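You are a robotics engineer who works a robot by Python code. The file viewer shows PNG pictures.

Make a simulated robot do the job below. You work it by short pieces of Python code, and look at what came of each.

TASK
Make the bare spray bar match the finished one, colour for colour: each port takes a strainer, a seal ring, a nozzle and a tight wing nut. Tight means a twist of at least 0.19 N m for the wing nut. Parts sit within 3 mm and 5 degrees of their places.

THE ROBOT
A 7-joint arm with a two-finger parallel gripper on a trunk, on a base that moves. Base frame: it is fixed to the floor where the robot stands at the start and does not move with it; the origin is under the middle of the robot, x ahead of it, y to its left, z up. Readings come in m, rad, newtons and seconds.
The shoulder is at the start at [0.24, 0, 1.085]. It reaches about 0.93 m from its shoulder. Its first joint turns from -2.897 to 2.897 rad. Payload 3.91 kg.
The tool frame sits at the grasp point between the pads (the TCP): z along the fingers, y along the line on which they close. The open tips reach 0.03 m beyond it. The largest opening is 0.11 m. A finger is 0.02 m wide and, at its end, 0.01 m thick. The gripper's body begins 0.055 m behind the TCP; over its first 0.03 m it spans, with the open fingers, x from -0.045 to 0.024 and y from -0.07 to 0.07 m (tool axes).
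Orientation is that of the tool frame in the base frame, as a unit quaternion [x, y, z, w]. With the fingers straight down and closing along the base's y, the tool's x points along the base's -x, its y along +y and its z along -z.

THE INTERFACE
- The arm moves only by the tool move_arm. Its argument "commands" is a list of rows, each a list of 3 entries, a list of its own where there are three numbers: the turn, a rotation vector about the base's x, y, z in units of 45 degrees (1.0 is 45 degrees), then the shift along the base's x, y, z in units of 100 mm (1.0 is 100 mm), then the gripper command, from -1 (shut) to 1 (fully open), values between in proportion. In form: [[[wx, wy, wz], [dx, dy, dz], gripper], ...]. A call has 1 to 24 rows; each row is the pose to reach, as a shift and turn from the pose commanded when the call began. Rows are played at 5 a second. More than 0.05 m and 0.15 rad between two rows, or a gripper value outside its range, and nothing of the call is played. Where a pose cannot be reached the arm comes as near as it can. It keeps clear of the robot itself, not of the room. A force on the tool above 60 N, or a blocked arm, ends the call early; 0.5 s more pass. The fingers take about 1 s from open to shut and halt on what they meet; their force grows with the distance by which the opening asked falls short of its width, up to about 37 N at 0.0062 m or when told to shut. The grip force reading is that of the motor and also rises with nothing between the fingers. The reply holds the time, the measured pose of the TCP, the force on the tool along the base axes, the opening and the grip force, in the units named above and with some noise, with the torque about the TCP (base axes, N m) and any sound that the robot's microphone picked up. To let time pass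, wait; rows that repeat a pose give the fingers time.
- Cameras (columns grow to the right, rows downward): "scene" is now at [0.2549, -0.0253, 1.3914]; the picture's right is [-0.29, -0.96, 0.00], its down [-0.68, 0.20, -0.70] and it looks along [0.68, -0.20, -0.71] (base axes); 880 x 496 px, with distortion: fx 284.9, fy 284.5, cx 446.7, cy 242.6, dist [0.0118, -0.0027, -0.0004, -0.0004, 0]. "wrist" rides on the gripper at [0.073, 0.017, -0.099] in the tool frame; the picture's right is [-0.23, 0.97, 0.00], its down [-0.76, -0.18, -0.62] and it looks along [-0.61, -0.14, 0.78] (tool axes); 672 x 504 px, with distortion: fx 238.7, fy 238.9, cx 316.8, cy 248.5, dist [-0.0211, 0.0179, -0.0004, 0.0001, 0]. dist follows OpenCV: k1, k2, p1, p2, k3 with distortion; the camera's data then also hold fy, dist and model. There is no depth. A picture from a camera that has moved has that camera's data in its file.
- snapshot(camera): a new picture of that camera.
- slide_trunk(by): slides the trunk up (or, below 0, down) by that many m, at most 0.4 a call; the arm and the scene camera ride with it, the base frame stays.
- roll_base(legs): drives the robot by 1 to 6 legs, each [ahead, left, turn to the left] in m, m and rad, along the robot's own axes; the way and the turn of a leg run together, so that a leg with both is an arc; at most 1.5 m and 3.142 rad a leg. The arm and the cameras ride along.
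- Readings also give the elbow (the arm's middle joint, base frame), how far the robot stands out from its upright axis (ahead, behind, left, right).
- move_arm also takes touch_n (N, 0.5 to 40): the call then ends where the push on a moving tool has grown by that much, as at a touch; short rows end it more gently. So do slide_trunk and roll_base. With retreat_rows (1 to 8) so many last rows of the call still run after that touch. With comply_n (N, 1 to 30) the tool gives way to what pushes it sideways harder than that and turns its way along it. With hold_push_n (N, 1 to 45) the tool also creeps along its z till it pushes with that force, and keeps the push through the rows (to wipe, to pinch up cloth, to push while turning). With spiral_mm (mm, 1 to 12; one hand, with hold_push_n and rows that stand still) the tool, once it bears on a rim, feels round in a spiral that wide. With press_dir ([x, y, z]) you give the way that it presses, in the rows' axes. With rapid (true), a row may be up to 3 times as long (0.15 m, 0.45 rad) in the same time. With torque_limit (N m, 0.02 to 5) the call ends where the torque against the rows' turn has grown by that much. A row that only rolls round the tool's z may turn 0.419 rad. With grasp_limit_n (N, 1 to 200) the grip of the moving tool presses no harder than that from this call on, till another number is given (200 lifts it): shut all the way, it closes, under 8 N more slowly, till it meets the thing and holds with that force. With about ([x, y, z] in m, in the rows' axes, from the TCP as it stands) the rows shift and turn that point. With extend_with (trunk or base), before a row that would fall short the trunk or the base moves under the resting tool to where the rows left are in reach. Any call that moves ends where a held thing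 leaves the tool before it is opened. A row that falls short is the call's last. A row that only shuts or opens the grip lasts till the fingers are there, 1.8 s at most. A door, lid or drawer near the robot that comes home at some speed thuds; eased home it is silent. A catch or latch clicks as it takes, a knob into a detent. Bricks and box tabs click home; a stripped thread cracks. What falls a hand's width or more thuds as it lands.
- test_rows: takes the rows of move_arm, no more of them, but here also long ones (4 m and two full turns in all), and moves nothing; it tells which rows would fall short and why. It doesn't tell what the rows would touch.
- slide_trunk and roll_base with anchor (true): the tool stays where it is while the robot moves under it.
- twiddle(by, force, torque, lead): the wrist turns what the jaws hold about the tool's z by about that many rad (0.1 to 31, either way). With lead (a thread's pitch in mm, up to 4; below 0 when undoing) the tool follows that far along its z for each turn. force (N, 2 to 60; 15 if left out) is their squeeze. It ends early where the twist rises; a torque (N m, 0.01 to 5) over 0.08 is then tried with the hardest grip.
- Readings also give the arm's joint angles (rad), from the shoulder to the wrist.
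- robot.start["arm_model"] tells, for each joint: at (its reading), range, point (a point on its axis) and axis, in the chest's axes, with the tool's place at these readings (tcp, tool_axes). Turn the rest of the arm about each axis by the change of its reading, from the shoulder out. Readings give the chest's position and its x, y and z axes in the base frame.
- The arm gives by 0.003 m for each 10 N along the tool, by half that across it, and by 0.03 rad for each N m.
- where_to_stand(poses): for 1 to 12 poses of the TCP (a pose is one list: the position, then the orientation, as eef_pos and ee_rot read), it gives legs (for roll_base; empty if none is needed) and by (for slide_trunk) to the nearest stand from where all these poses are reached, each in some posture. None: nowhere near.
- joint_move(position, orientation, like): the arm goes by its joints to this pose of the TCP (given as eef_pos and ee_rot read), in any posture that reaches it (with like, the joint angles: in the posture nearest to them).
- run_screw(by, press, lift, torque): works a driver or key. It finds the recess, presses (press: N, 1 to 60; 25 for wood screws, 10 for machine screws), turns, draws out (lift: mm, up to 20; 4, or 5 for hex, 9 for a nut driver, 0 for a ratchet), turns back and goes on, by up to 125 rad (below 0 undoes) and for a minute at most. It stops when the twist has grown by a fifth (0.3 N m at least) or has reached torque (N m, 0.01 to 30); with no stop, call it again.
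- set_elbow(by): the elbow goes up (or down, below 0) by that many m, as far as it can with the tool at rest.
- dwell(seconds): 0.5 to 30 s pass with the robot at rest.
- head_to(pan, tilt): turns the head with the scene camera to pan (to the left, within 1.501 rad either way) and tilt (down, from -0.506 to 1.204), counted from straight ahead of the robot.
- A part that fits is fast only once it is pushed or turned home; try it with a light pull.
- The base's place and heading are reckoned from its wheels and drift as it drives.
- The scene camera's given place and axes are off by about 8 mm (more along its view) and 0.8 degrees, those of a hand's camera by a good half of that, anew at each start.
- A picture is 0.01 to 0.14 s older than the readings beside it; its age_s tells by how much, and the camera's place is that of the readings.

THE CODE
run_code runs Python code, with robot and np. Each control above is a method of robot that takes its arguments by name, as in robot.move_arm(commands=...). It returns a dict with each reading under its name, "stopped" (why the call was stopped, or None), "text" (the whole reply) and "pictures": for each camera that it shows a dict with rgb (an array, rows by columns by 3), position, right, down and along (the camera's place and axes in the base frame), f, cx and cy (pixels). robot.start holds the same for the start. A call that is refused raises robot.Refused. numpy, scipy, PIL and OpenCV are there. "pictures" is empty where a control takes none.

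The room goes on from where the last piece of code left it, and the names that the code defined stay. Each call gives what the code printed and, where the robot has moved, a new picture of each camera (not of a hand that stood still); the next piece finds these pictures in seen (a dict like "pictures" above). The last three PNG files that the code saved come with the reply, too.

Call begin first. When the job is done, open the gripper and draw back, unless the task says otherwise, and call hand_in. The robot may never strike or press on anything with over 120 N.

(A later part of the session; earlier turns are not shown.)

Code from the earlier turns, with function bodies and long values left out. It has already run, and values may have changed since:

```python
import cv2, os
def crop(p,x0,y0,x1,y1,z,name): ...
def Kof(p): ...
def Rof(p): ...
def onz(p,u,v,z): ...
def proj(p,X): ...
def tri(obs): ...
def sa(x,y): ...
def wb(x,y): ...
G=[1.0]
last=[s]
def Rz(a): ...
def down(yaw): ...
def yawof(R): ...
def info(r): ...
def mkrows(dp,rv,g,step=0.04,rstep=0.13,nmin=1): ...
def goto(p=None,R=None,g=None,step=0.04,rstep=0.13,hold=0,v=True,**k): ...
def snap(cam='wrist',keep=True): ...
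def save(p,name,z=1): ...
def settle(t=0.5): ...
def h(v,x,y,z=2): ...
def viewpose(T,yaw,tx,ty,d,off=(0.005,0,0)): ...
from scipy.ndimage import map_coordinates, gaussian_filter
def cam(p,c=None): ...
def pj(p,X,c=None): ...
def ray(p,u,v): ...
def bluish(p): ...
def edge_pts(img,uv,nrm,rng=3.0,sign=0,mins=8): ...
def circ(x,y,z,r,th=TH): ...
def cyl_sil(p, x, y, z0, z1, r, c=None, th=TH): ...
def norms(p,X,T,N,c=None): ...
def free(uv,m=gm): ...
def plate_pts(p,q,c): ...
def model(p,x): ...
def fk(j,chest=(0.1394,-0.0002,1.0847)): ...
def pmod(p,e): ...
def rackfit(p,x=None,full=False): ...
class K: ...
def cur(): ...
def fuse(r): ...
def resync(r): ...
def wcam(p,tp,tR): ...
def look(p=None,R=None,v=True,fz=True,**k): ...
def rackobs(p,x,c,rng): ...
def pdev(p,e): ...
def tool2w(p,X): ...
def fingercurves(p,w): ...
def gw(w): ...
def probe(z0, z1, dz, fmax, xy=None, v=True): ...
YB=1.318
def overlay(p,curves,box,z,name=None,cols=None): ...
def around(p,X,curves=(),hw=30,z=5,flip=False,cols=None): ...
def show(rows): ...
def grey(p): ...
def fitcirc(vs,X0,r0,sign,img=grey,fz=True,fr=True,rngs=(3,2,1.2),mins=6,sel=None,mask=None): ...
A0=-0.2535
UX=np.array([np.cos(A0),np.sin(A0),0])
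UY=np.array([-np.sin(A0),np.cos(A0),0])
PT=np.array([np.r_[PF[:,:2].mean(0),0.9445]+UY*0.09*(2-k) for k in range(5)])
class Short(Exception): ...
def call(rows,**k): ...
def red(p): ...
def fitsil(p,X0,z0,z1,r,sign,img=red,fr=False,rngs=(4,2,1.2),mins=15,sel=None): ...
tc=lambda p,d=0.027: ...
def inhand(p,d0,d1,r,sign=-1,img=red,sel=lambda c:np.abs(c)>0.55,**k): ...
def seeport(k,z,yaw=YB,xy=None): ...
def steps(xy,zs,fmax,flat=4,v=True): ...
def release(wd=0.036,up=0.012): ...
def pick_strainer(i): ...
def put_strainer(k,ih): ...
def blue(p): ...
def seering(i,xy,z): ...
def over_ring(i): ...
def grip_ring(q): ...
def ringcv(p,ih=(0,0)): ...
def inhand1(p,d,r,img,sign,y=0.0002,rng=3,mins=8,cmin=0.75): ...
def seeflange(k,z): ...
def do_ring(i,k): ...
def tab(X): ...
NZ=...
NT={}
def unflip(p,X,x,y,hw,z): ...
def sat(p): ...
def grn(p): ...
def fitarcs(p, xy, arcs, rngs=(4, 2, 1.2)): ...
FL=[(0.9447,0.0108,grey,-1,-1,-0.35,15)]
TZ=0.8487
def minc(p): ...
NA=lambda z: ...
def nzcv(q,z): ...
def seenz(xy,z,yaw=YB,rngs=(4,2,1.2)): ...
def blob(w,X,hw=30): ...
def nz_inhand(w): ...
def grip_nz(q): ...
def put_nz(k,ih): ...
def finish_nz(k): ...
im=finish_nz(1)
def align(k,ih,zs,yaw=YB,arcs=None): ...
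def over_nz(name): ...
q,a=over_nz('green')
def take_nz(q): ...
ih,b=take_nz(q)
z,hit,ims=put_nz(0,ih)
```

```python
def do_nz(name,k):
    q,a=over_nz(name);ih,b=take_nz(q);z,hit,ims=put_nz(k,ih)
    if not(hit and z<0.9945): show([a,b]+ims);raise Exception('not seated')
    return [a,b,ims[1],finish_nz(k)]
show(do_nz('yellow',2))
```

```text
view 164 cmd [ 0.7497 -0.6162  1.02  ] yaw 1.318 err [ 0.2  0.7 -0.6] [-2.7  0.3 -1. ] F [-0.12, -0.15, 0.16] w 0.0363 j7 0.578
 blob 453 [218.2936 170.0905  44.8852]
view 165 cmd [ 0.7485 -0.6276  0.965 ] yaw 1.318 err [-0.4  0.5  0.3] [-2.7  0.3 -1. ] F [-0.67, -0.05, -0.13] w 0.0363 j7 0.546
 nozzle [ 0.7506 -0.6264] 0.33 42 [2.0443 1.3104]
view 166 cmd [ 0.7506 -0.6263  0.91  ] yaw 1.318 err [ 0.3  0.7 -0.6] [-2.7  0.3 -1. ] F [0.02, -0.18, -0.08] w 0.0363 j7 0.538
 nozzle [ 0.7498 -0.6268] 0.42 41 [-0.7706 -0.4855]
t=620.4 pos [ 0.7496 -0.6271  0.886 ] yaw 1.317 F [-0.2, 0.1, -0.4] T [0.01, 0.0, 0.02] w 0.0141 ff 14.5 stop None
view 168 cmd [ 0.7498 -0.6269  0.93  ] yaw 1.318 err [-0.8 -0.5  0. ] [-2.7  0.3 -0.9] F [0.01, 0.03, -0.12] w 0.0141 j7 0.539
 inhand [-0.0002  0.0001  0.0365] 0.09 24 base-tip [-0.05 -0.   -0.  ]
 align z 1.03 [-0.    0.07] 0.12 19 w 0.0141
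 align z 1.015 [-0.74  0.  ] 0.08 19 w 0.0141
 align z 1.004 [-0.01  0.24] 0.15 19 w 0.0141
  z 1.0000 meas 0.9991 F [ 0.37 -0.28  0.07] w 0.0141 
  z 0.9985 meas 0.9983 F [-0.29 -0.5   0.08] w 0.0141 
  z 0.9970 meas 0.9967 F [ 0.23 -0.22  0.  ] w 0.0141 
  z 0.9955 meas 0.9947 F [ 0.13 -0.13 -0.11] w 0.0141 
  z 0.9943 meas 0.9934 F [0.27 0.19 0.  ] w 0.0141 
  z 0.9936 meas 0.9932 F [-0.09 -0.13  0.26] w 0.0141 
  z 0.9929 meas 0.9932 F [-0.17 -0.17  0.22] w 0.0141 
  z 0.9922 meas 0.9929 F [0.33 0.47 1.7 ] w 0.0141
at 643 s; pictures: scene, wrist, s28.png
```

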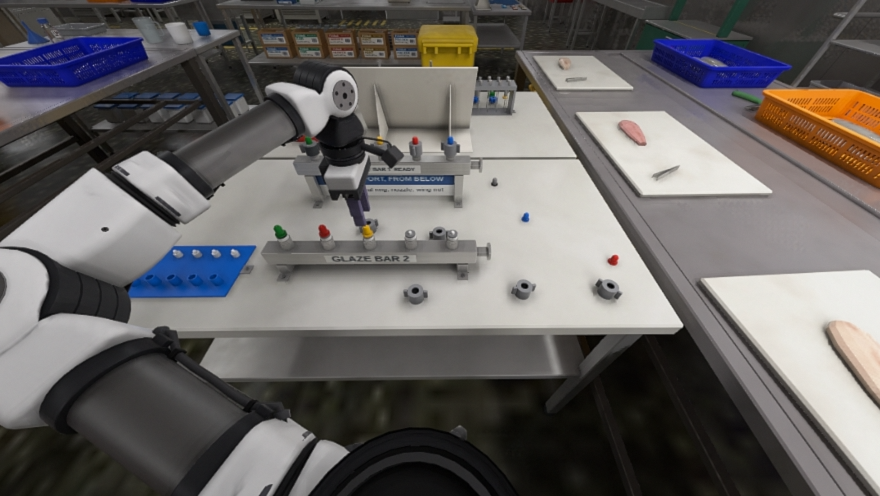

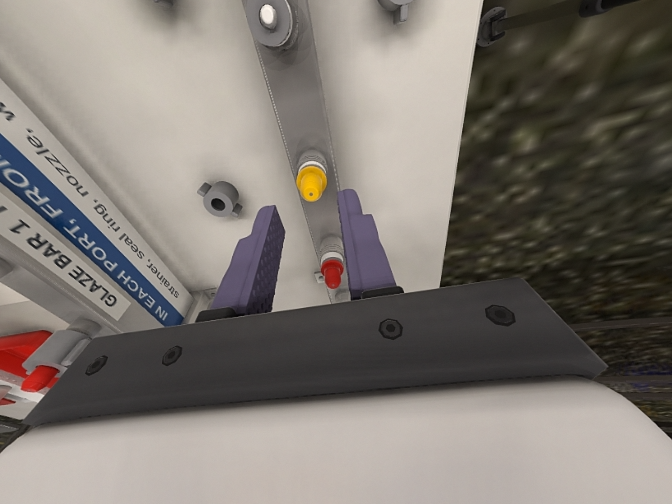

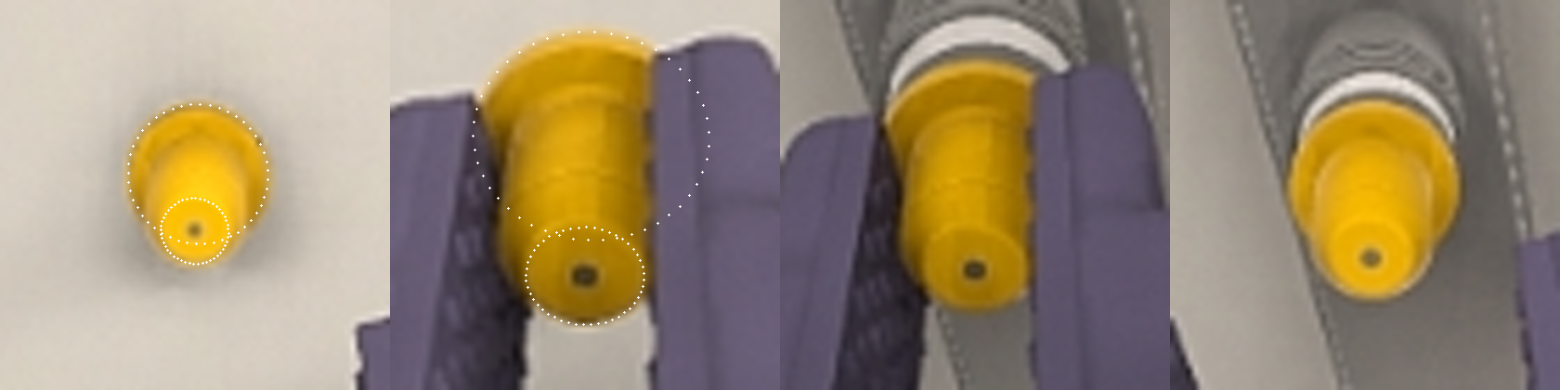

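```python
show([do_nz('redB',3),do_nz('blue',4)])
```

```text
view 174 cmd [ 0.6064 -0.818   1.02  ] yaw 1.318 err [-0.4  0.4 -0.4] [-3.1 -2.4  1.8] F [0.3, 0.0, -0.15] w 0.0361 j7 0.269
 blob 448 [199.4174  65.5871  55.9442]
view 175 cmd [ 0.6027 -0.8316  0.965 ] yaw 1.318 err [ 0.7 -0.6 -1.4] [-3.1 -2.4  1.8] F [0.09, -0.33, 0.23] w 0.0361 j7 0.251
 nozzle [ 0.6033 -0.8299] 0.21 41 [0.6335 1.6957]
view 176 cmd [ 0.6033 -0.8299  0.91  ] yaw 1.318 err [-0.5  1.1 -1.3] [-3.1 -2.4  1.8] F [-0.03, 0.04, 0.37] w 0.0361 j7 0.236
 nozzle [ 0.6031 -0.8296] 0.15 41 [-0.1581  0.2814]
t=661.5 pos [ 0.6034 -0.8301  0.8845] yaw 1.320 F [-0.1, 0.0, 0.2] T [-0.01, -0.01, 0.0] w 0.0138 ff 14.1 stop None
view 178 cmd [ 0.6032 -0.8296  0.93  ] yaw 1.318 err [0.8 0.5 0. ] [-3.  -2.3  1.7] F [-0.06, -0.17, 0.22] w 0.0138 j7 0.241
 inhand [0.0001 0.0002 0.0365] 0.24 25 base-tip [-0.24  0.06 -0.  ]
 align z 1.03 [0.51 0.54] 0.12 19 w 0.0138
 align z 1.015 [ 0.43 -0.15] 0.11 19 w 0.0138
 align z 1.004 [-0.47  0.28] 0.13 19 w 0.0138
  z 1.0000 meas 0.9997 F [0.49 0.15 0.09] w 0.0138 
  z 0.9985 meas 0.9981 F [-0.25  0.12 -0.25] w 0.0138 
  z 0.9970 meas 0.9976 F [ 0.12  0.26 -0.11] w 0.0138 
  z 0.9955 meas 0.9944 F [0.16 0.12 0.16] w 0.0138 
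  z 0.9943 meas 0.9957 F [-0.18  0.1  -0.11] w 0.0138 
  z 0.9936 meas 0.9934 F [ 0.12 -0.56 -0.03] w 0.0138 
  z 0.9929 meas 0.9934 F [-0.05 -0.18  0.19] w 0.0138 
  z 0.9922 meas 0.9933 F [0.51 0.17 2.56] w 0.0138 
view 184 cmd [ 0.7986 -0.6843  1.02  ] yaw 1.318 err [ 0.1  1.6 -0.3] [ 0.3  2.7 -1. ] F [0.24, 0.09, 0.06] w 0.0357 j7 0.754
 blob 394 [ 42.2766 101.8249 181.1675]
view 185 cmd [ 0.7989 -0.6969  0.965 ] yaw 1.318 err [ 0.8  0.3 -2.2] [ 0.3  2.7 -1. ] F [-0.05, 0.13, 0.0] w 0.0357 j7 0.733
 nozzle [ 0.8002 -0.6949] 0.21 41 [1.3405 1.9978]
view 186 cmd [ 0.8002 -0.695   0.91  ] yaw 1.318 err [ 0.2 -0.8  0.4] [ 0.3  2.8 -1. ] F [0.08, -0.2, -0.09] w 0.0357 j7 0.719
 nozzle [ 0.7993 -0.6952] 0.16 41 [-0.9113 -0.285 ]
t=702.4 pos [ 0.7997 -0.6955  0.8843] yaw 1.317 F [-0.2, 0.1, 0.4] T [-0.01, -0.04, 0.03] w 0.0141 ff 14.3 stop None
view 188 cmd [ 0.7993 -0.6952  0.93  ] yaw 1.318 err [ 0.5 -0.5 -0.6] [ 0.3  2.7 -1. ] F [0.28, 0.03, -0.22] w 0.0141 j7 0.721
 inhand [0.0003 0.     0.0365] 0.13 25 base-tip [-0.1  -0.03 -0.  ]
 align z 1.03 [ 0.8  -0.76] 0.14 19 w 0.0141
 align z 1.015 [-0.25  0.15] 0.08 19 w 0.0141
 align z 1.004 [-0.4   0.11] 0.13 19 w 0.0141
  z 1.0000 meas 0.9985 F [ 0.1   0.1  -0.27] w 0.0141 
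  z 0.9985 meas 0.9975 F [-0.08 -0.01 -0.18] w 0.0141 
  z 0.9970 meas 0.9961 F [-0.11  0.32 -0.06] w 0.0141 
  z 0.9955 meas 0.9961 F [0.02 0.23 0.05] w 0.0141 
  z 0.9943 meas 0.9939 F [-0.04  0.08 -0.52] w 0.0141 
  z 0.9936 meas 0.9938 F [ 0.03 -0.21  0.2 ] w 0.0141 
  z 0.9929 meas 0.9926 F [-0.39  0.18  0.27] w 0.0141 
  z 0.9922 meas 0.9926 F [0.05 0.26 1.66] w 0.0141
at 725 s; pictures: scene, wrist, s29.png
```

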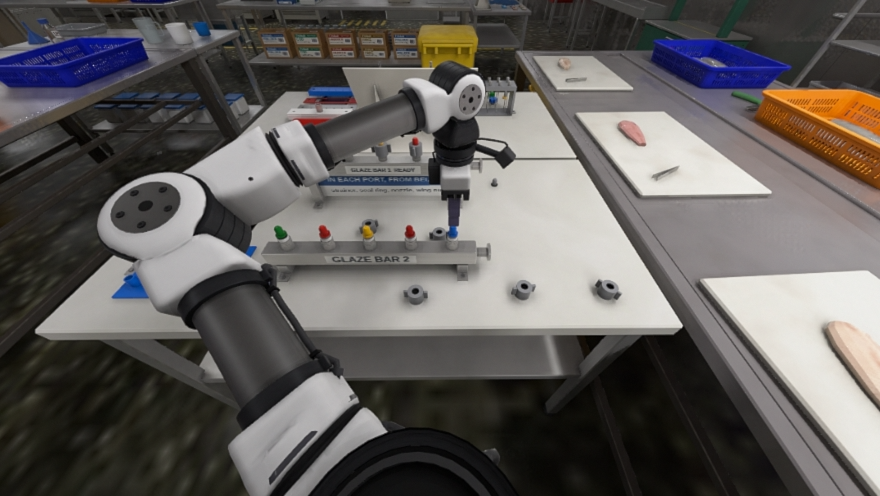

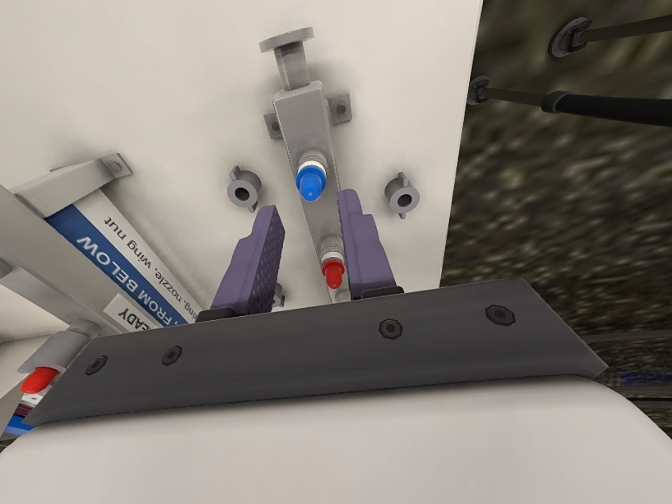

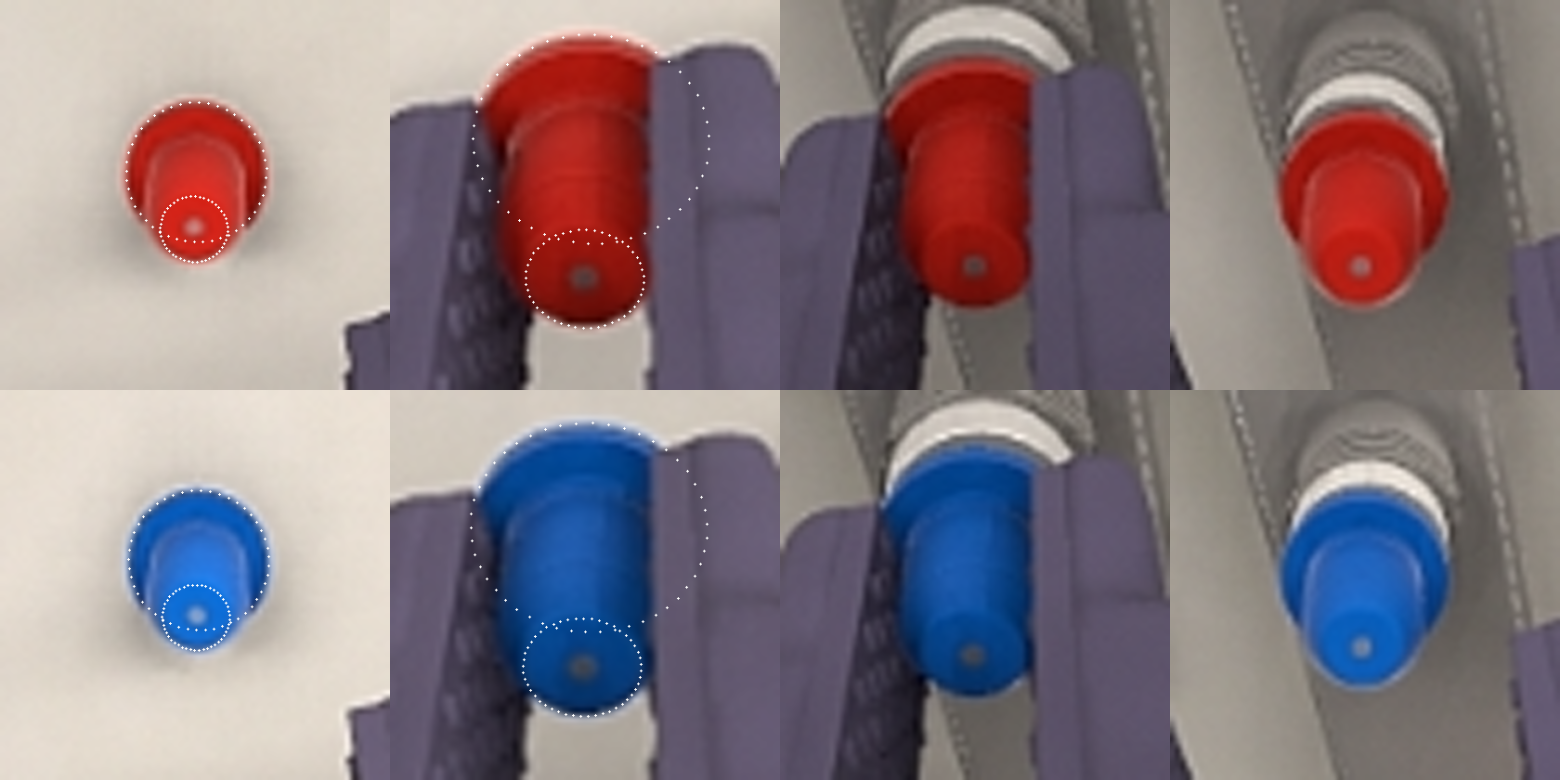

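```python
def T2(x,y,z): return UX*x+UY*y+[0,0,z]
goto([K.p[0],K.p[1],1.13],v=False,g=1)
g1=look(T2(0.93,-0.16,1.13),down(A0));g2=look(T2(0.93,-0.07,1.13));g3=look(T2(0.96,-0.12,1.15));g4=look(T2(0.90,-0.12,1.09))
show(cv2.resize(g3['rgb'][:320][::-1,::-1],None,fx=2.3,fy=2.3,interpolation=cv2.INTER_CUBIC))
FB=T2(1.025,-0.07,1.03)
show([around(p,FB,hw=45,z=4,flip=True) for p in(g1,g2,g3,g4)])
```

```text
view 194 cmd [ 0.8601 -0.3881  1.13  ] yaw -0.253 err [-0.1 -0.1 -0.4] [ 3.9 -0.5  2.8] F [0.05, -0.43, 0.3] w 0.1102 j7 2.691
view 195 cmd [ 0.8827 -0.301   1.13  ] yaw -0.253 err [-1.9  0.3 -0.9] [ 3.8 -0.5  2.7] F [0.04, -0.11, 0.29] w 0.1102 j7 2.885
view 196 cmd [ 0.8992 -0.3569  1.15  ] yaw -0.253 err [-1.5  0.2 -0.6] [2.1 1.7 2.7] F [0.12, 0.09, 0.09] w 0.1102 j7 2.916
view 197 cmd [ 0.8411 -0.3419  1.09  ] yaw -0.253 err [-0.8 -0.9 -0.2] [2.  1.7 0.7] F [-0.4, -0.21, 0.0] w 0.1102 j7 2.655
at 734 s; pictures: scene, wrist, s30.png, s31.png
```

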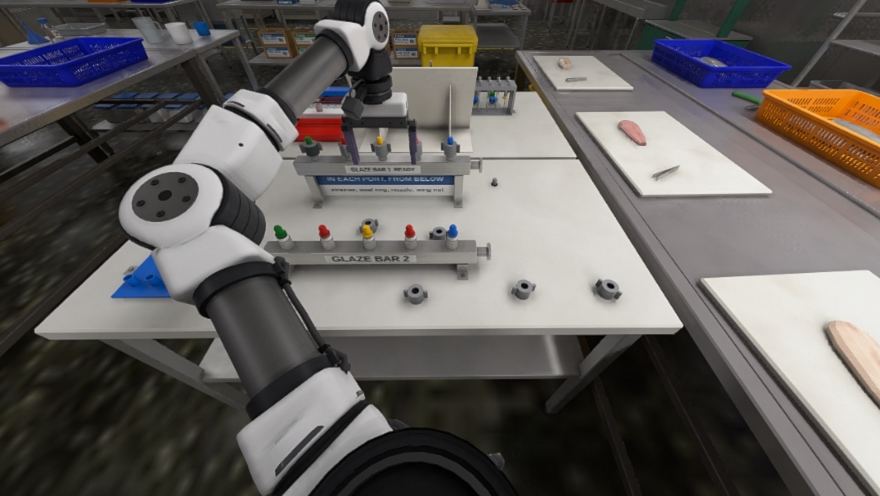

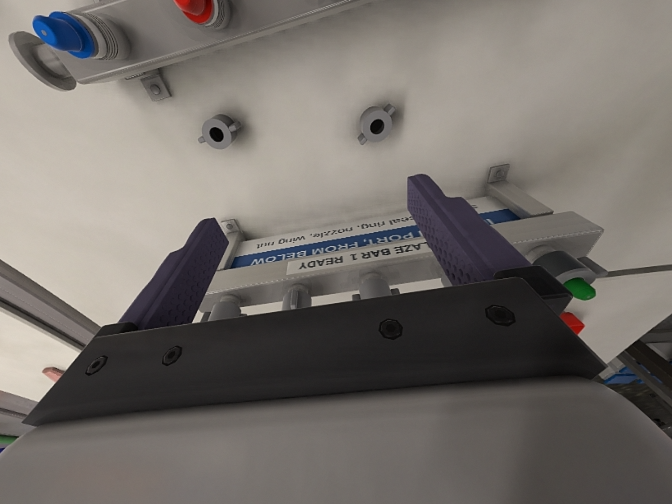

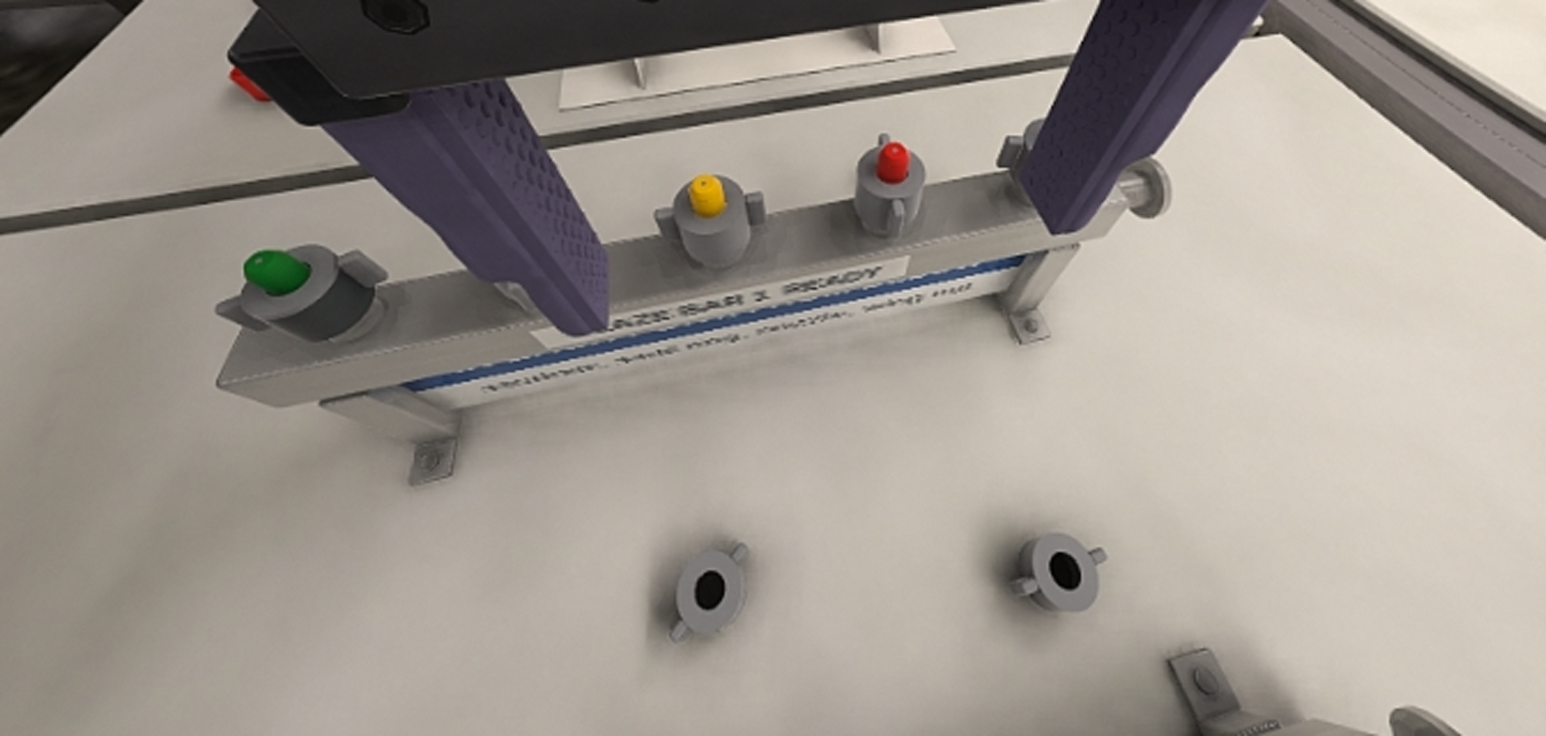

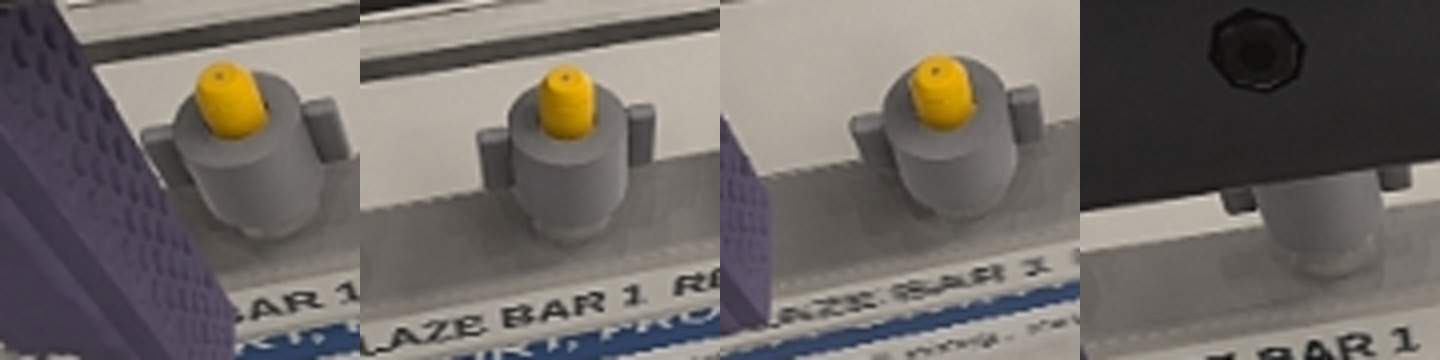

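```python
NTZ=0.8760
def wingangle(p,q,z=NTZ):
    th=np.linspace(0,np.pi,180,endpoint=False);sc=0
    top=np.median([map_coordinates(p['rgb'][...,c].astype(float),pj(p,circ(*q[:2],z,0.0125)).T[::-1],order=1) for c in range(3)],axis=1)
    for r in(0.021,0.0235):
        for a in(0,np.pi):
            uv=pj(p,circ(*q[:2],z-0.002,r,th+a));col=np.array([map_coordinates(p['rgb'][...,c].astype(float),uv.T[::-1],order=1) for c in range(3)])
            sc=sc+np.minimum(np.abs((col[2]-col[0])-(top[2]-top[0])),15)*3+np.minimum(np.abs(col.mean(0)-top.mean()),40)
    from scipy.ndimage import gaussian_filter1d
    return th[np.argmin(gaussian_filter1d(sc,4,mode='wrap'))]
def nutcv(q,a,z=NTZ):
    t=np.r_[np.linspace(-.026,-.017,6),np.linspace(.017,.026,6)][:,None]
    return [circ(*q[:2],z,0.0082),circ(*q[:2],z,0.017),np.r_[q[:2],z-.002]+t*[np.cos(a),np.sin(a),0]]
def darkblob(w,X,hw=25):
    u,v=pj(w,X)[0].round().astype(int);m=(grey(w)<55).astype(np.uint8);m[:max(v-hw,0)]=0;m[v+hw:]=0;m[:,:max(u-hw,0)]=0;m[:,u+hw:]=0
    n,lab,st,ce=cv2.connectedComponentsWithStats(m);i=1+np.argmax(st[1:,4]);return onz(w,*ce[i],NTZ)
def fitnut(w,xy,z=NTZ,rngs=(3,2,1.2)): return fitarcs(w,xy,[(z,0.0082,grey,1,-1,1,12)],rngs)
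WA={};ims=[]
for nme,p in(('D',g4),('E',g4)):
    q,e,n=fitnut(p,darkblob(p,NT[nme]));WA[nme]=wingangle(p,q);NT[nme]=np.r_[q,NTZ];ims.append(around(p,NT[nme],nutcv(q,WA[nme]),hw=35,z=4));print(nme,tab(q),e,WA[nme])
goto(T2(0.72,-0.2,1.10),down(YB),g=gw(0.056),v=False)
for nme in 'CBA':
    X=NT[nme]+0.03*UY;goto([X[0],X[1],1.07],v=False);p=look([X[0],X[1],1.02]);q,e,n=fitnut(p,darkblob(p,NT[nme]));WA[nme]=wingangle(p,q);NT[nme]=np.r_[q,NTZ];ims.append(around(p,NT[nme],nutcv(q,WA[nme]),hw=35,z=4));print(nme,tab(q),e,WA[nme])
    goto([X[0],X[1],1.07],v=False)
show(ims)
```

```text
D [ 0.9093 -0.0458] 0.15457027909171422 1.9547687622336491
E [ 0.8758 -0.2322] 0.14343161518788136 1.413716694115407
view 198 cmd [ 0.5378 -0.7214  1.02  ] yaw 1.318 err [-0.1 -1.   0.1] [-0.4 -2.8  1.8] F [0.34, -0.18, 0.09] w 0.056 j7 -0.003
C [ 0.7026 -0.5992] 0.11450892676803276 0.47123889803846897
view 199 cmd [ 0.5878 -0.545   1.02  ] yaw 1.318 err [ 0.2 -1.  -1. ] [ 2.4 -3.1  1.7] F [0.0, -0.02, 0.01] w 0.056 j7 0.15
B [ 0.7054 -0.4162] 0.17216571115461127 1.4660765716752369
view 200 cmd [ 0.635  -0.3225  1.02  ] yaw 1.318 err [-0.3 -0.6 -0.2] [ 2.4 -3.   3.3] F [-0.29, 0.28, -0.37] w 0.056 j7 0.675
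A [ 0.6954 -0.1828] 0.24712883922503956 1.2566370614359172
at 749 s; pictures: scene, wrist, s32.png
```

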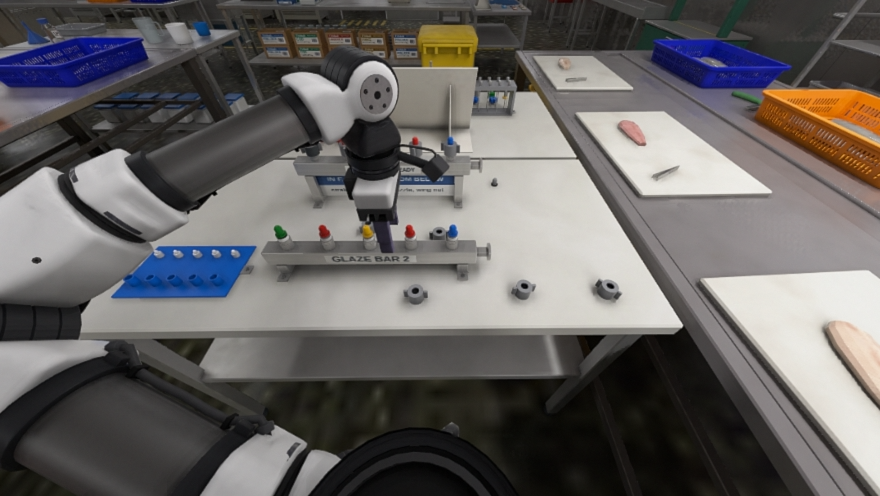

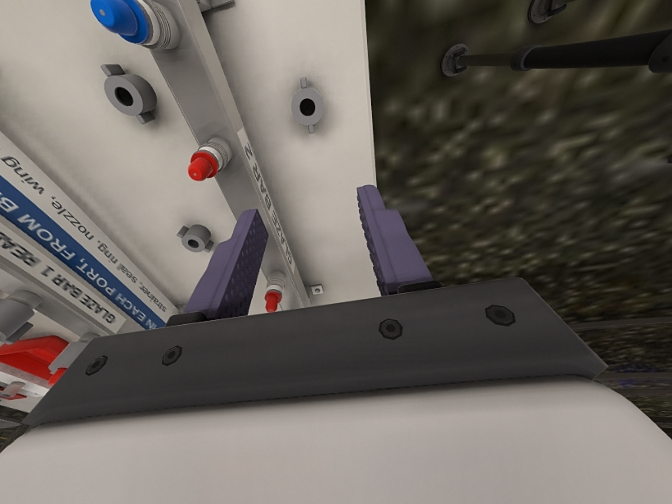

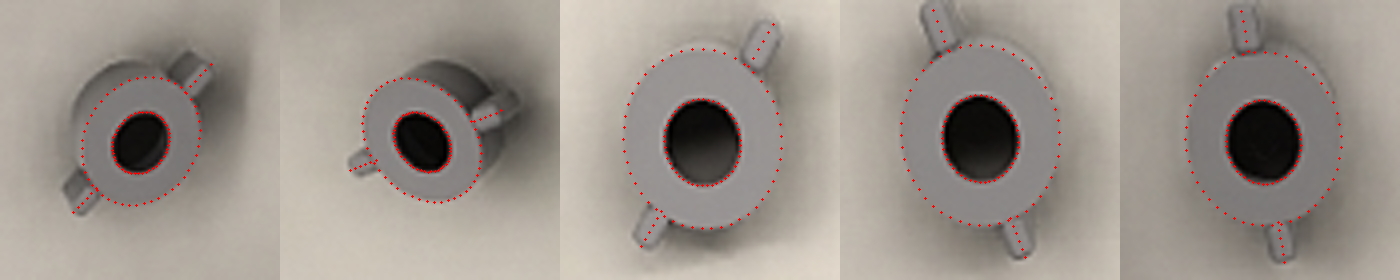

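```python
ZG=0.890;DT=ZG-NTZ
def nut_inhand(w,d=None):
    d=DT if d is None else d
    z=w['cp'][2]-d;q,e,n=fitnut(w,w['cp'],z);ih=w['cR'].inv().apply(np.r_[q,z]-w['cp'])
    qq=fitcirc([w],np.r_[q,z],0.0082,1,fz=False)[0]
    print(' inhand',ih,round(e,2),n,'r',qq[3]);return ih,e,around(w,np.r_[q,z-.008],[circ(*q,z,0.0082),circ(*q,z,0.017),circ(*q,z-0.0273,0.017)],hw=55,z=4)
def take_nut(nme,yaw,f=25):
    q=NT[nme][:2];goto([K.p[0],K.p[1],1.07],v=False);goto([q[0],q[1],1.07],down(yaw),g=gw(0.052),v=False)
    for z in(0.98,0.94,0.915):
        if z<0.96: _,F,hit=steps(q,[z+0.015,z],2.0,v=False);assert not hit,F
        w=look([q[0],q[1],z],v=False);q2,e,n=fitnut(w,q,rngs=(4,2,1.2));print(' nut',z,q2,np.round((q2-q)*1e3,2),round(e,2),n);assert e<0.5 and n>30;q=q+(q2-q)*0.8
    _,F,hit=steps(q,[0.905,0.897,ZG],2.0,v=False);assert not hit,F
    r=goto(g=-1,hold=7,grasp_limit_n=f);assert 0.030<r['width']<0.036
    w0=look(fz=False,v=False);a=nut_inhand(w0)[2]
    goto([q[0],q[1],ZG+0.008],step=0.004,v=False);w=look([q[0],q[1],0.94],step=0.015);assert w['w']>0.03
    ih,e,b=nut_inhand(w);goto([q[0],q[1],1.07],v=False);return ih,[a,b]
ih,ims=take_nut('A',YB);show(ims)
```

```text
nut 0.98 [ 0.6271 -0.3504] [-0.17  0.93] 0.14 48
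 nut 0.94 [ 0.6276 -0.3511] [ 0.47 -0.5 ] 0.14 48
 nut 0.915 [ 0.6281 -0.3514] [ 0.61 -0.35] 0.08 48
t=766.7 pos [ 0.6285 -0.35    0.8907] yaw 1.321 F [1.0, 0.6, 0.0] T [-0.04, -0.02, -0.04] w 0.0332 ff 20.1 stop None
 inhand [ 0.0005 -0.      0.014 ] 0.09 48 r 0.008208796456764244
view 205 cmd [ 0.628  -0.3513  0.94  ] yaw 1.318 err [ 0.9  0.7 -0.3] [-3.  -2.3  3.2] F [0.11, -0.2, -0.16] w 0.0332 j7 0.578
 inhand [ 0.0005 -0.      0.014 ] 0.27 33 r 0.008159623725178401
at 771 s; pictures: scene, wrist, s33.png
```

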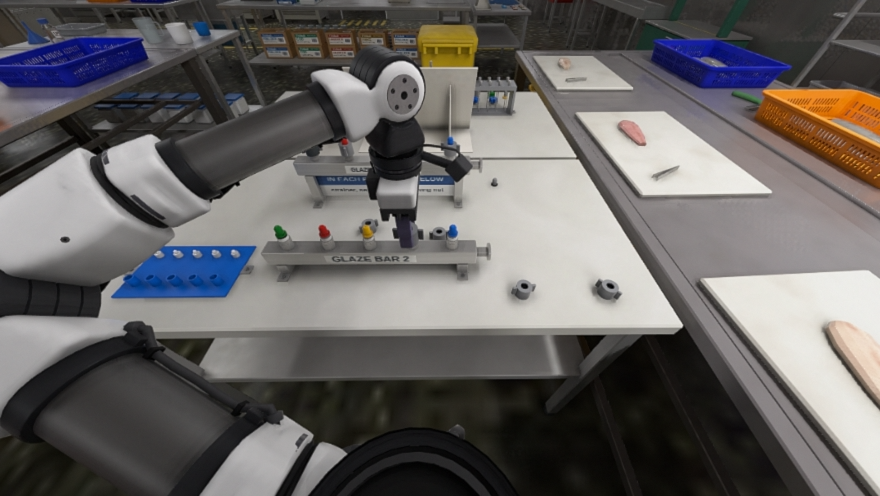

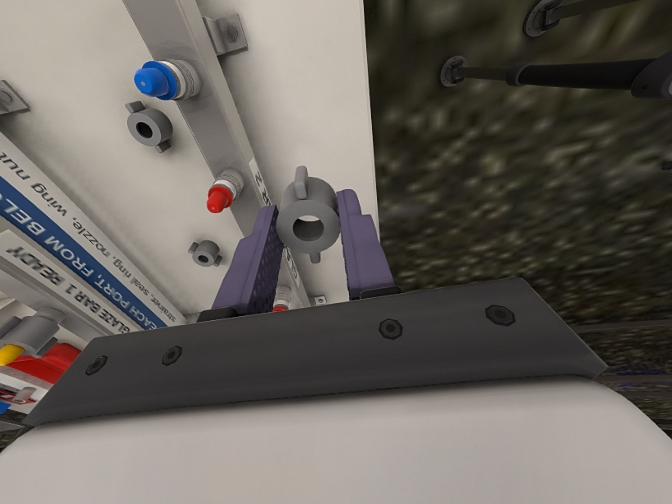

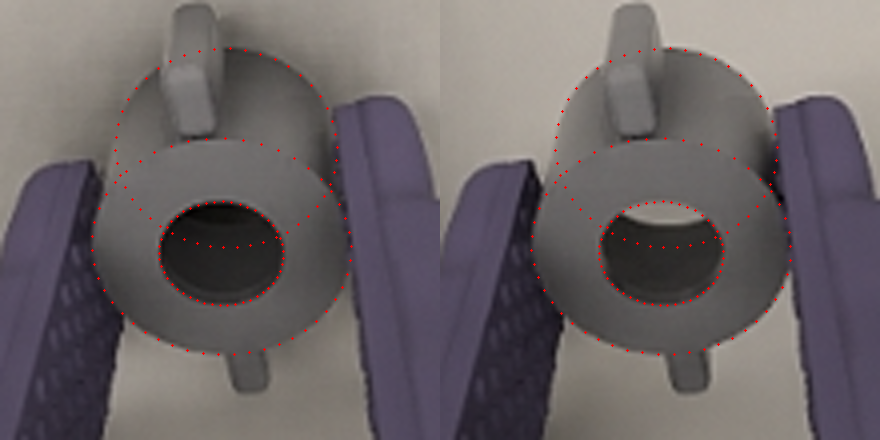

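```python
YS=YB+np.pi
def over_port(k,ih):
    goto([PT[k,0],PT[k,1],1.08],down(YB+1.57),v=False);goto([PT[k,0],PT[k,1],1.08],down(YS),v=False)
    t,q,w=align(k,ih,[1.06,1.045,1.032],YS);print(' flange',(q-PT[k,:2])*1e3,'j7',w['j'][6])
    return t,q,around(w,PT[k]+[0,0,.008],[circ(*q,0.9447,0.0108),circ(*q,0.9357,0.0125)],hw=40,z=6)
t,q,a=over_port(2,ih);show([a])
```

```text
align z 1.06 [-0.45  1.15] 0.12 19 w 0.0328
 align z 1.045 [ 0.04 -0.01] 0.08 19 w 0.0328
 align z 1.032 [0.18 0.  ] 0.07 19 w 0.0328
 flange [-0.2334  0.9131] j7 -2.149
at 781 s; pictures: scene, wrist, s34.png
```

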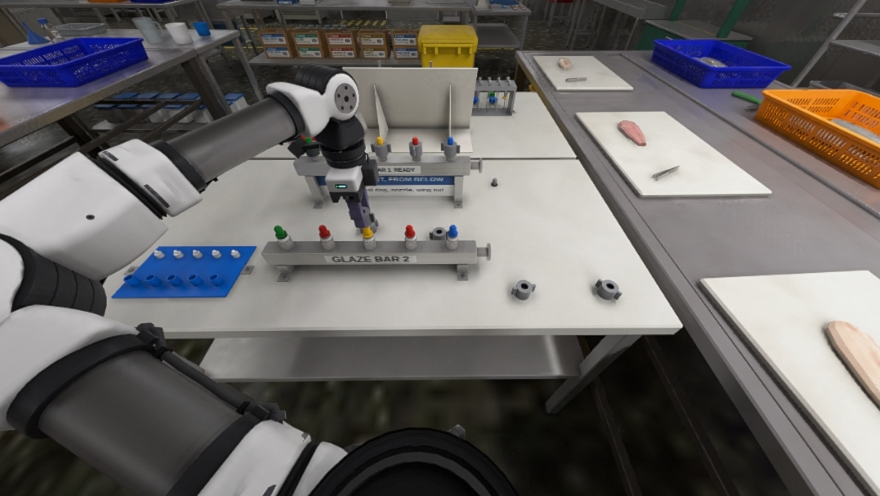

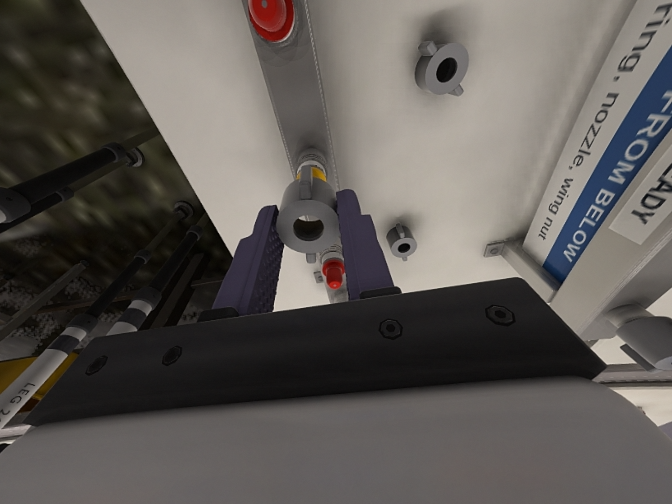

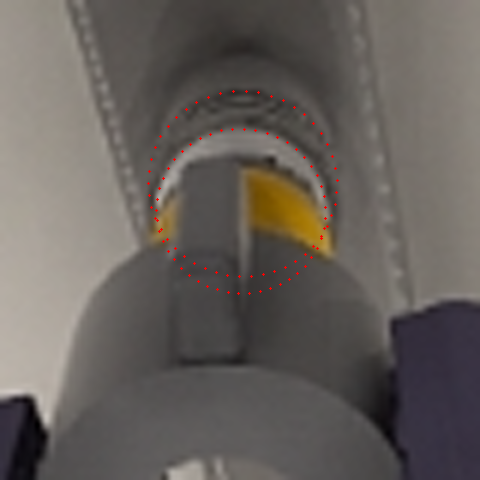

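```python
z,F,hit=steps(t,[1.02,1.012,1.005,1.001,0.998,0.995,0.992,0.989,0.987,0.986,0.985,0.984,0.983,0.982,0.981,0.980,0.979,0.978,0.977,0.976],2.0,flat=3)
w=look(fz=False);_,_,a=nut_inhand(w);show([a,around(w,tc(w,0.022),hw=55,z=4)])
```

```text
z 1.0200 meas 1.0192 F [ 0.19  0.01 -0.46] w 0.0328 
  z 1.0120 meas 1.0117 F [ 0.1  -0.03 -0.17] w 0.0328 
  z 1.0050 meas 1.0049 F [ 0.35  0.21 -0.27] w 0.0328 
  z 1.0010 meas 1.0002 F [ 0.01  0.12 -0.47] w 0.0328 
  z 0.9980 meas 0.9975 F [-0.12 -0.23  0.05] w 0.0328 
  z 0.9950 meas 0.9943 F [ 0.03 -0.38 -0.28] w 0.0328 
  z 0.9920 meas 0.9897 F [ 0.08 -0.14 -0.47] w 0.0328 
  z 0.9890 meas 0.9886 F [-0.01  0.01 -0.17] w 0.0328 
  z 0.9870 meas 0.9863 F [-0.03 -0.4  -0.27] w 0.0328 
  z 0.9860 meas 0.9856 F [ 0.05 -0.03 -0.09] w 0.0328 
  z 0.9850 meas 0.9848 F [ 0.41  0.03 -0.03] w 0.0328 
  z 0.9840 meas 0.9842 F [ 0.19 -0.02 -0.34] w 0.0328 
  z 0.9830 meas 0.9833 F [ 0.14 -0.67  0.03] w 0.0328 
  z 0.9820 meas 0.9833 F [ 0.55 -0.41  2.63] w 0.0328 
view 209 cmd [ 0.7398 -0.2767  0.982 ] yaw -1.824 err [-0.9 -0.9  1.3] [-0.4 -2.7  1.8] F [0.46, -0.5, 2.35] w 0.0328 j7 -2.173
 inhand [0.0005 0.0001 0.014 ] 0.44 22 r 0.008447121690937181
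at 795 s; pictures: scene, wrist, s35.png
```

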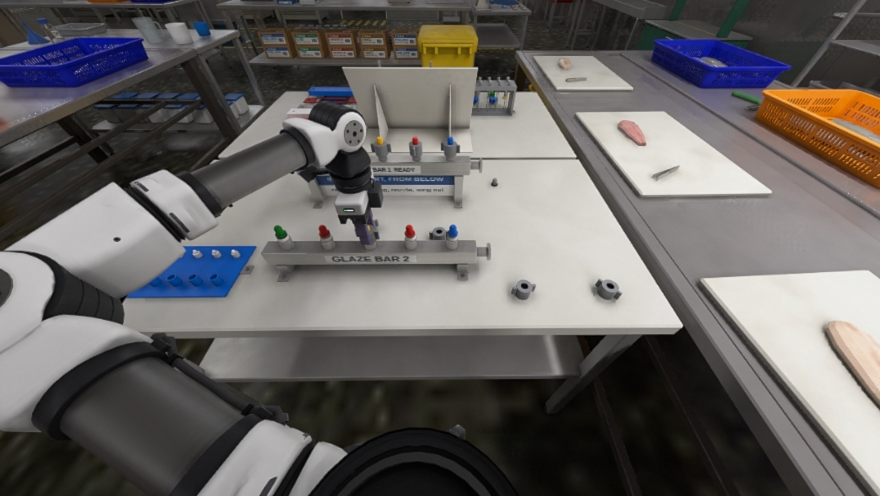

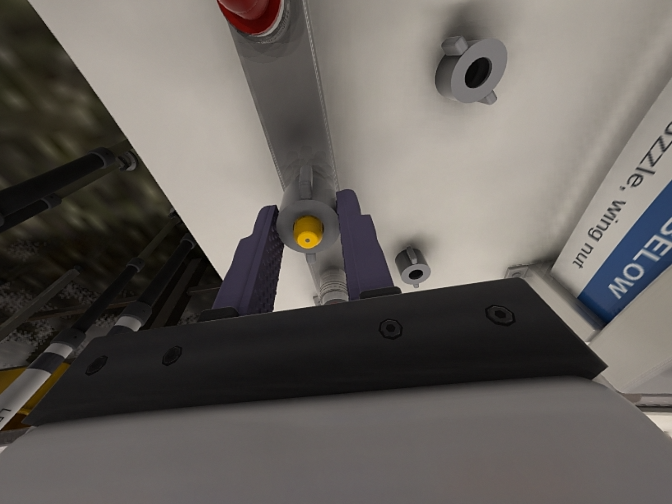

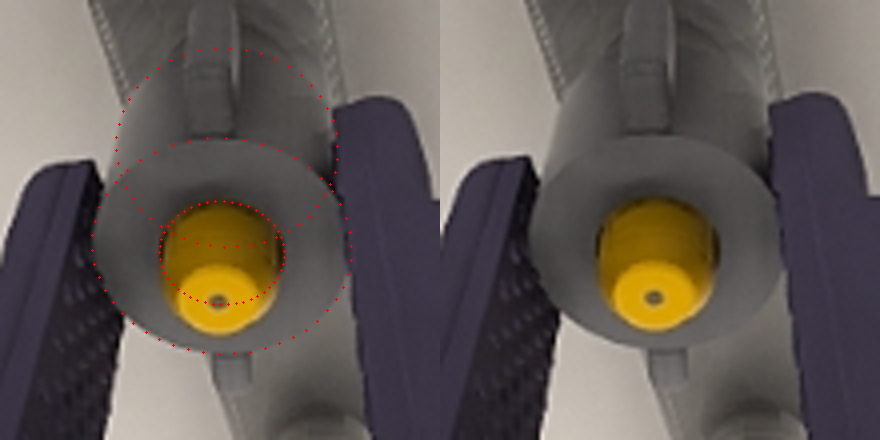

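```python
class N: pass
def meas(n=3):
    T=[];F=[];Z=[]
    for i in range(n):
        r=settle();T.append(r['torque']);F.append(r['mean force']);Z.append(r['eef_pos'][2])
    return np.mean(T,0),np.mean(F,0),np.mean(Z),r
def turn(da,dz=0.0,dxy=(0,0),per=0.05,tl=None,hold=1):
    # clockwise turn by da about the held nut's axis
    n=max(1,int(np.ceil(abs(da)/per)));p0,R=cur();c=R.apply(N.ih*[1,1,0]);rows=[]
    for i in range(1,n+1):
        f=i/n;dp=c-Rz(-da*f).apply(c)+np.array([dxy[0],dxy[1],dz])*f
        rows.append([[0,0,float(-da*f/(np.pi/4))],list(map(float,dp*10)),float(G[0])])
    rows+=[rows[-1]]*hold
    y0=yawof(R);r=call(rows,**({'torque_limit':tl} if tl else {}))
    N.a+=(y0-yawof(K.R)-da+np.pi)%(2*np.pi)-np.pi+da
    return r
N.ih=ih.copy();N.a=0;N.log=[]
def report(r,n=2):
    T,F,Z,r2=meas(n);N.log.append((N.a,K.p[2],Z,T[2],*F))
    snd=[l for l in r['text'].split('\n') if any(s_ in l.lower() for s_ in('sound','click','crack','hear','thud'))]
    print('a %.2f zc %.4f zm %.4f Tz %.3f (end %.2f)'%(N.a,K.p[2],Z,T[2],r['torque'][2]),'F',np.round(F,1),'Txy',np.round(T[:2],2),'j7',r2['joint angles'][6],'w',r2['width'],r['stopped'] or '',snd or '');return T,F
T,F=report(turn(0.001,-0.0005))
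for i in range(8):
    dz=-np.clip((4-F[2])/3.3e3,-0.001,0.001)
    r=turn(0.3,dz,dxy=np.clip(F[:2],-3,3)/6.7e3*0.5,tl=0.15);T,F=report(r)
    if r['stopped'] or T[2]>0.12: break
w=look(fz=False);show([around(w,tc(w,0.022),hw=55,z=4)])
```

```text
a 0.00 zc 0.9815 zm 0.9833 Tz 0.010 (end 0.01) F [-0.2 -2.4  2.6] Txy [-0.02  0.06] j7 -2.171 w 0.0328  
a 0.30 zc 0.9811 zm 0.9831 Tz 0.055 (end 0.01) F [-0.1 -0.8  4.6] Txy [-0.02  0.05] j7 -1.878 w 0.0328  
a 0.60 zc 0.9813 zm 0.9830 Tz 0.050 (end 0.03) F [ 0.6 -0.7  2.5] Txy [-0.04  0.02] j7 -1.581 w 0.0328  
a 0.90 zc 0.9808 zm 0.9829 Tz 0.025 (end 0.06) F [ 0.7 -0.4  5.3] Txy [-0.02  0.02] j7 -1.285 w 0.0328  
a 1.20 zc 0.9812 zm 0.9817 Tz 0.015 (end 0.03) F [ 0.6 -0.2  2.4] Txy [-0.01  0.02] j7 -0.988 w 0.0328  
a 1.50 zc 0.9807 zm 0.9816 Tz 0.050 (end 0.07) F [ 0.6 -1.1  3.3] Txy [-0.01  0.  ] j7 -0.695 w 0.0328  
a 1.80 zc 0.9805 zm 0.9814 Tz 0.025 (end 0.03) F [ 0.3 -0.4  2.4] Txy [0.03 0.02] j7 -0.396 w 0.0328  
a 2.10 zc 0.9800 zm 0.9820 Tz 0.020 (end 0.03) F [ 0.8 -0.7  5.3] Txy [0. 0.] j7 -0.101 w 0.0328  
a 2.40 zc 0.9804 zm 0.9818 Tz 0.035 (end 0.05) F [ 0.1 -0.5  2.9] Txy [-0.03  0.  ] j7 0.202 w 0.0328  
view 210 cmd [ 0.7398 -0.2763  0.9804] yaw 2.059 err [1.1 0.8 1.4] [-1.7  1.  -1. ] F [-0.32, -0.93, 3.33] w 0.0328 j7 0.202
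at 818 s; pictures: scene, wrist, s36.png
```

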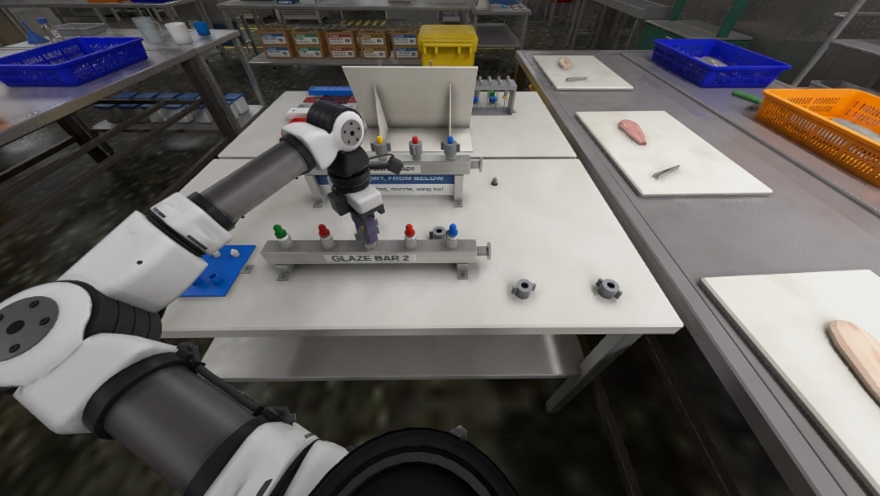

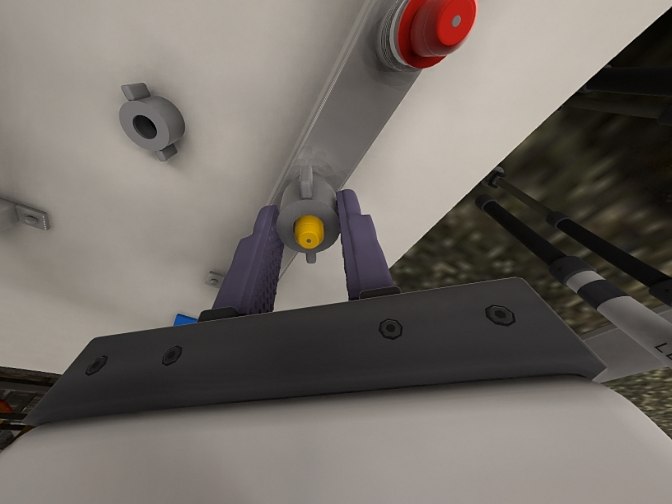

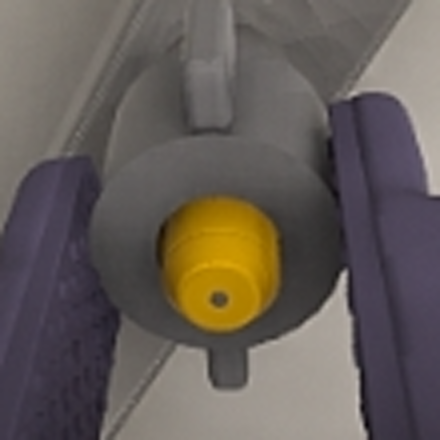

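```python
LEAD=0.00046
def run(F,step=0.4,amax=99,fz=3.0,per=0.05):
    while True:
        j7=last[0]['joint angles'][6];da=min(step,2.85-j7,amax-N.a)
        if da<0.08: return 'limit',F
        dz=-LEAD*da-np.clip((fz-F[2])/3.3e3,-0.001,0.001)*0.4
        r=turn(da,dz,dxy=np.clip(F[:2],-3,3)/6.7e3*0.4,tl=0.12,per=per);T,F=report(r)
        if r['stopped'] or T[2]>0.10: return 'torque',F
why,F=run(F);print(why)
w=look(fz=False);show([around(w,tc(w,0.022),hw=55,z=4)])
```

```text
a 2.80 zc 0.9802 zm 0.9816 Tz 0.050 (end 0.05) F [ 0.9 -0.2  3. ] Txy [0.01 0.03] j7 0.607 w 0.0328  
a 3.20 zc 0.9800 zm 0.9802 Tz 0.040 (end 0.08) F [0.8 2.2 3.1] Txy [0.   0.02] j7 1.002 w 0.0328  
a 3.60 zc 0.9799 zm 0.9800 Tz 0.005 (end 0.03) F [ 0.1 -0.   3.5] Txy [-0.02  0.02] j7 1.398 w 0.0328  
a 4.00 zc 0.9797 zm 0.9798 Tz 0.065 (end 0.07) F [ 1.2 -0.2  3.6] Txy [ 0.02 -0.02] j7 1.798 w 0.0328  
a 4.40 zc 0.9796 zm 0.9809 Tz 0.050 (end 0.01) F [ 0.9 -0.1  3.2] Txy [0.01 0.02] j7 2.206 w 0.0328  
a 4.80 zc 0.9795 zm 0.9807 Tz 0.020 (end 0.02) F [1.1 0.7 3.8] Txy [0.03 0.  ] j7 2.594 w 0.0328  
a 5.06 zc 0.9795 zm 0.9806 Tz 0.045 (end 0.07) F [1.  0.1 3.4] Txy [-0.02 -0.01] j7 2.847 w 0.0328  
limit
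view 211 cmd [ 0.7408 -0.2769  0.9795] yaw -0.597 err [-0.5 -0.2  1.1] [2.4 1.3 4.5] F [1.12, -0.12, 3.61] w 0.0328 j7 2.847
at 838 s; pictures: scene, wrist, s37.png
```

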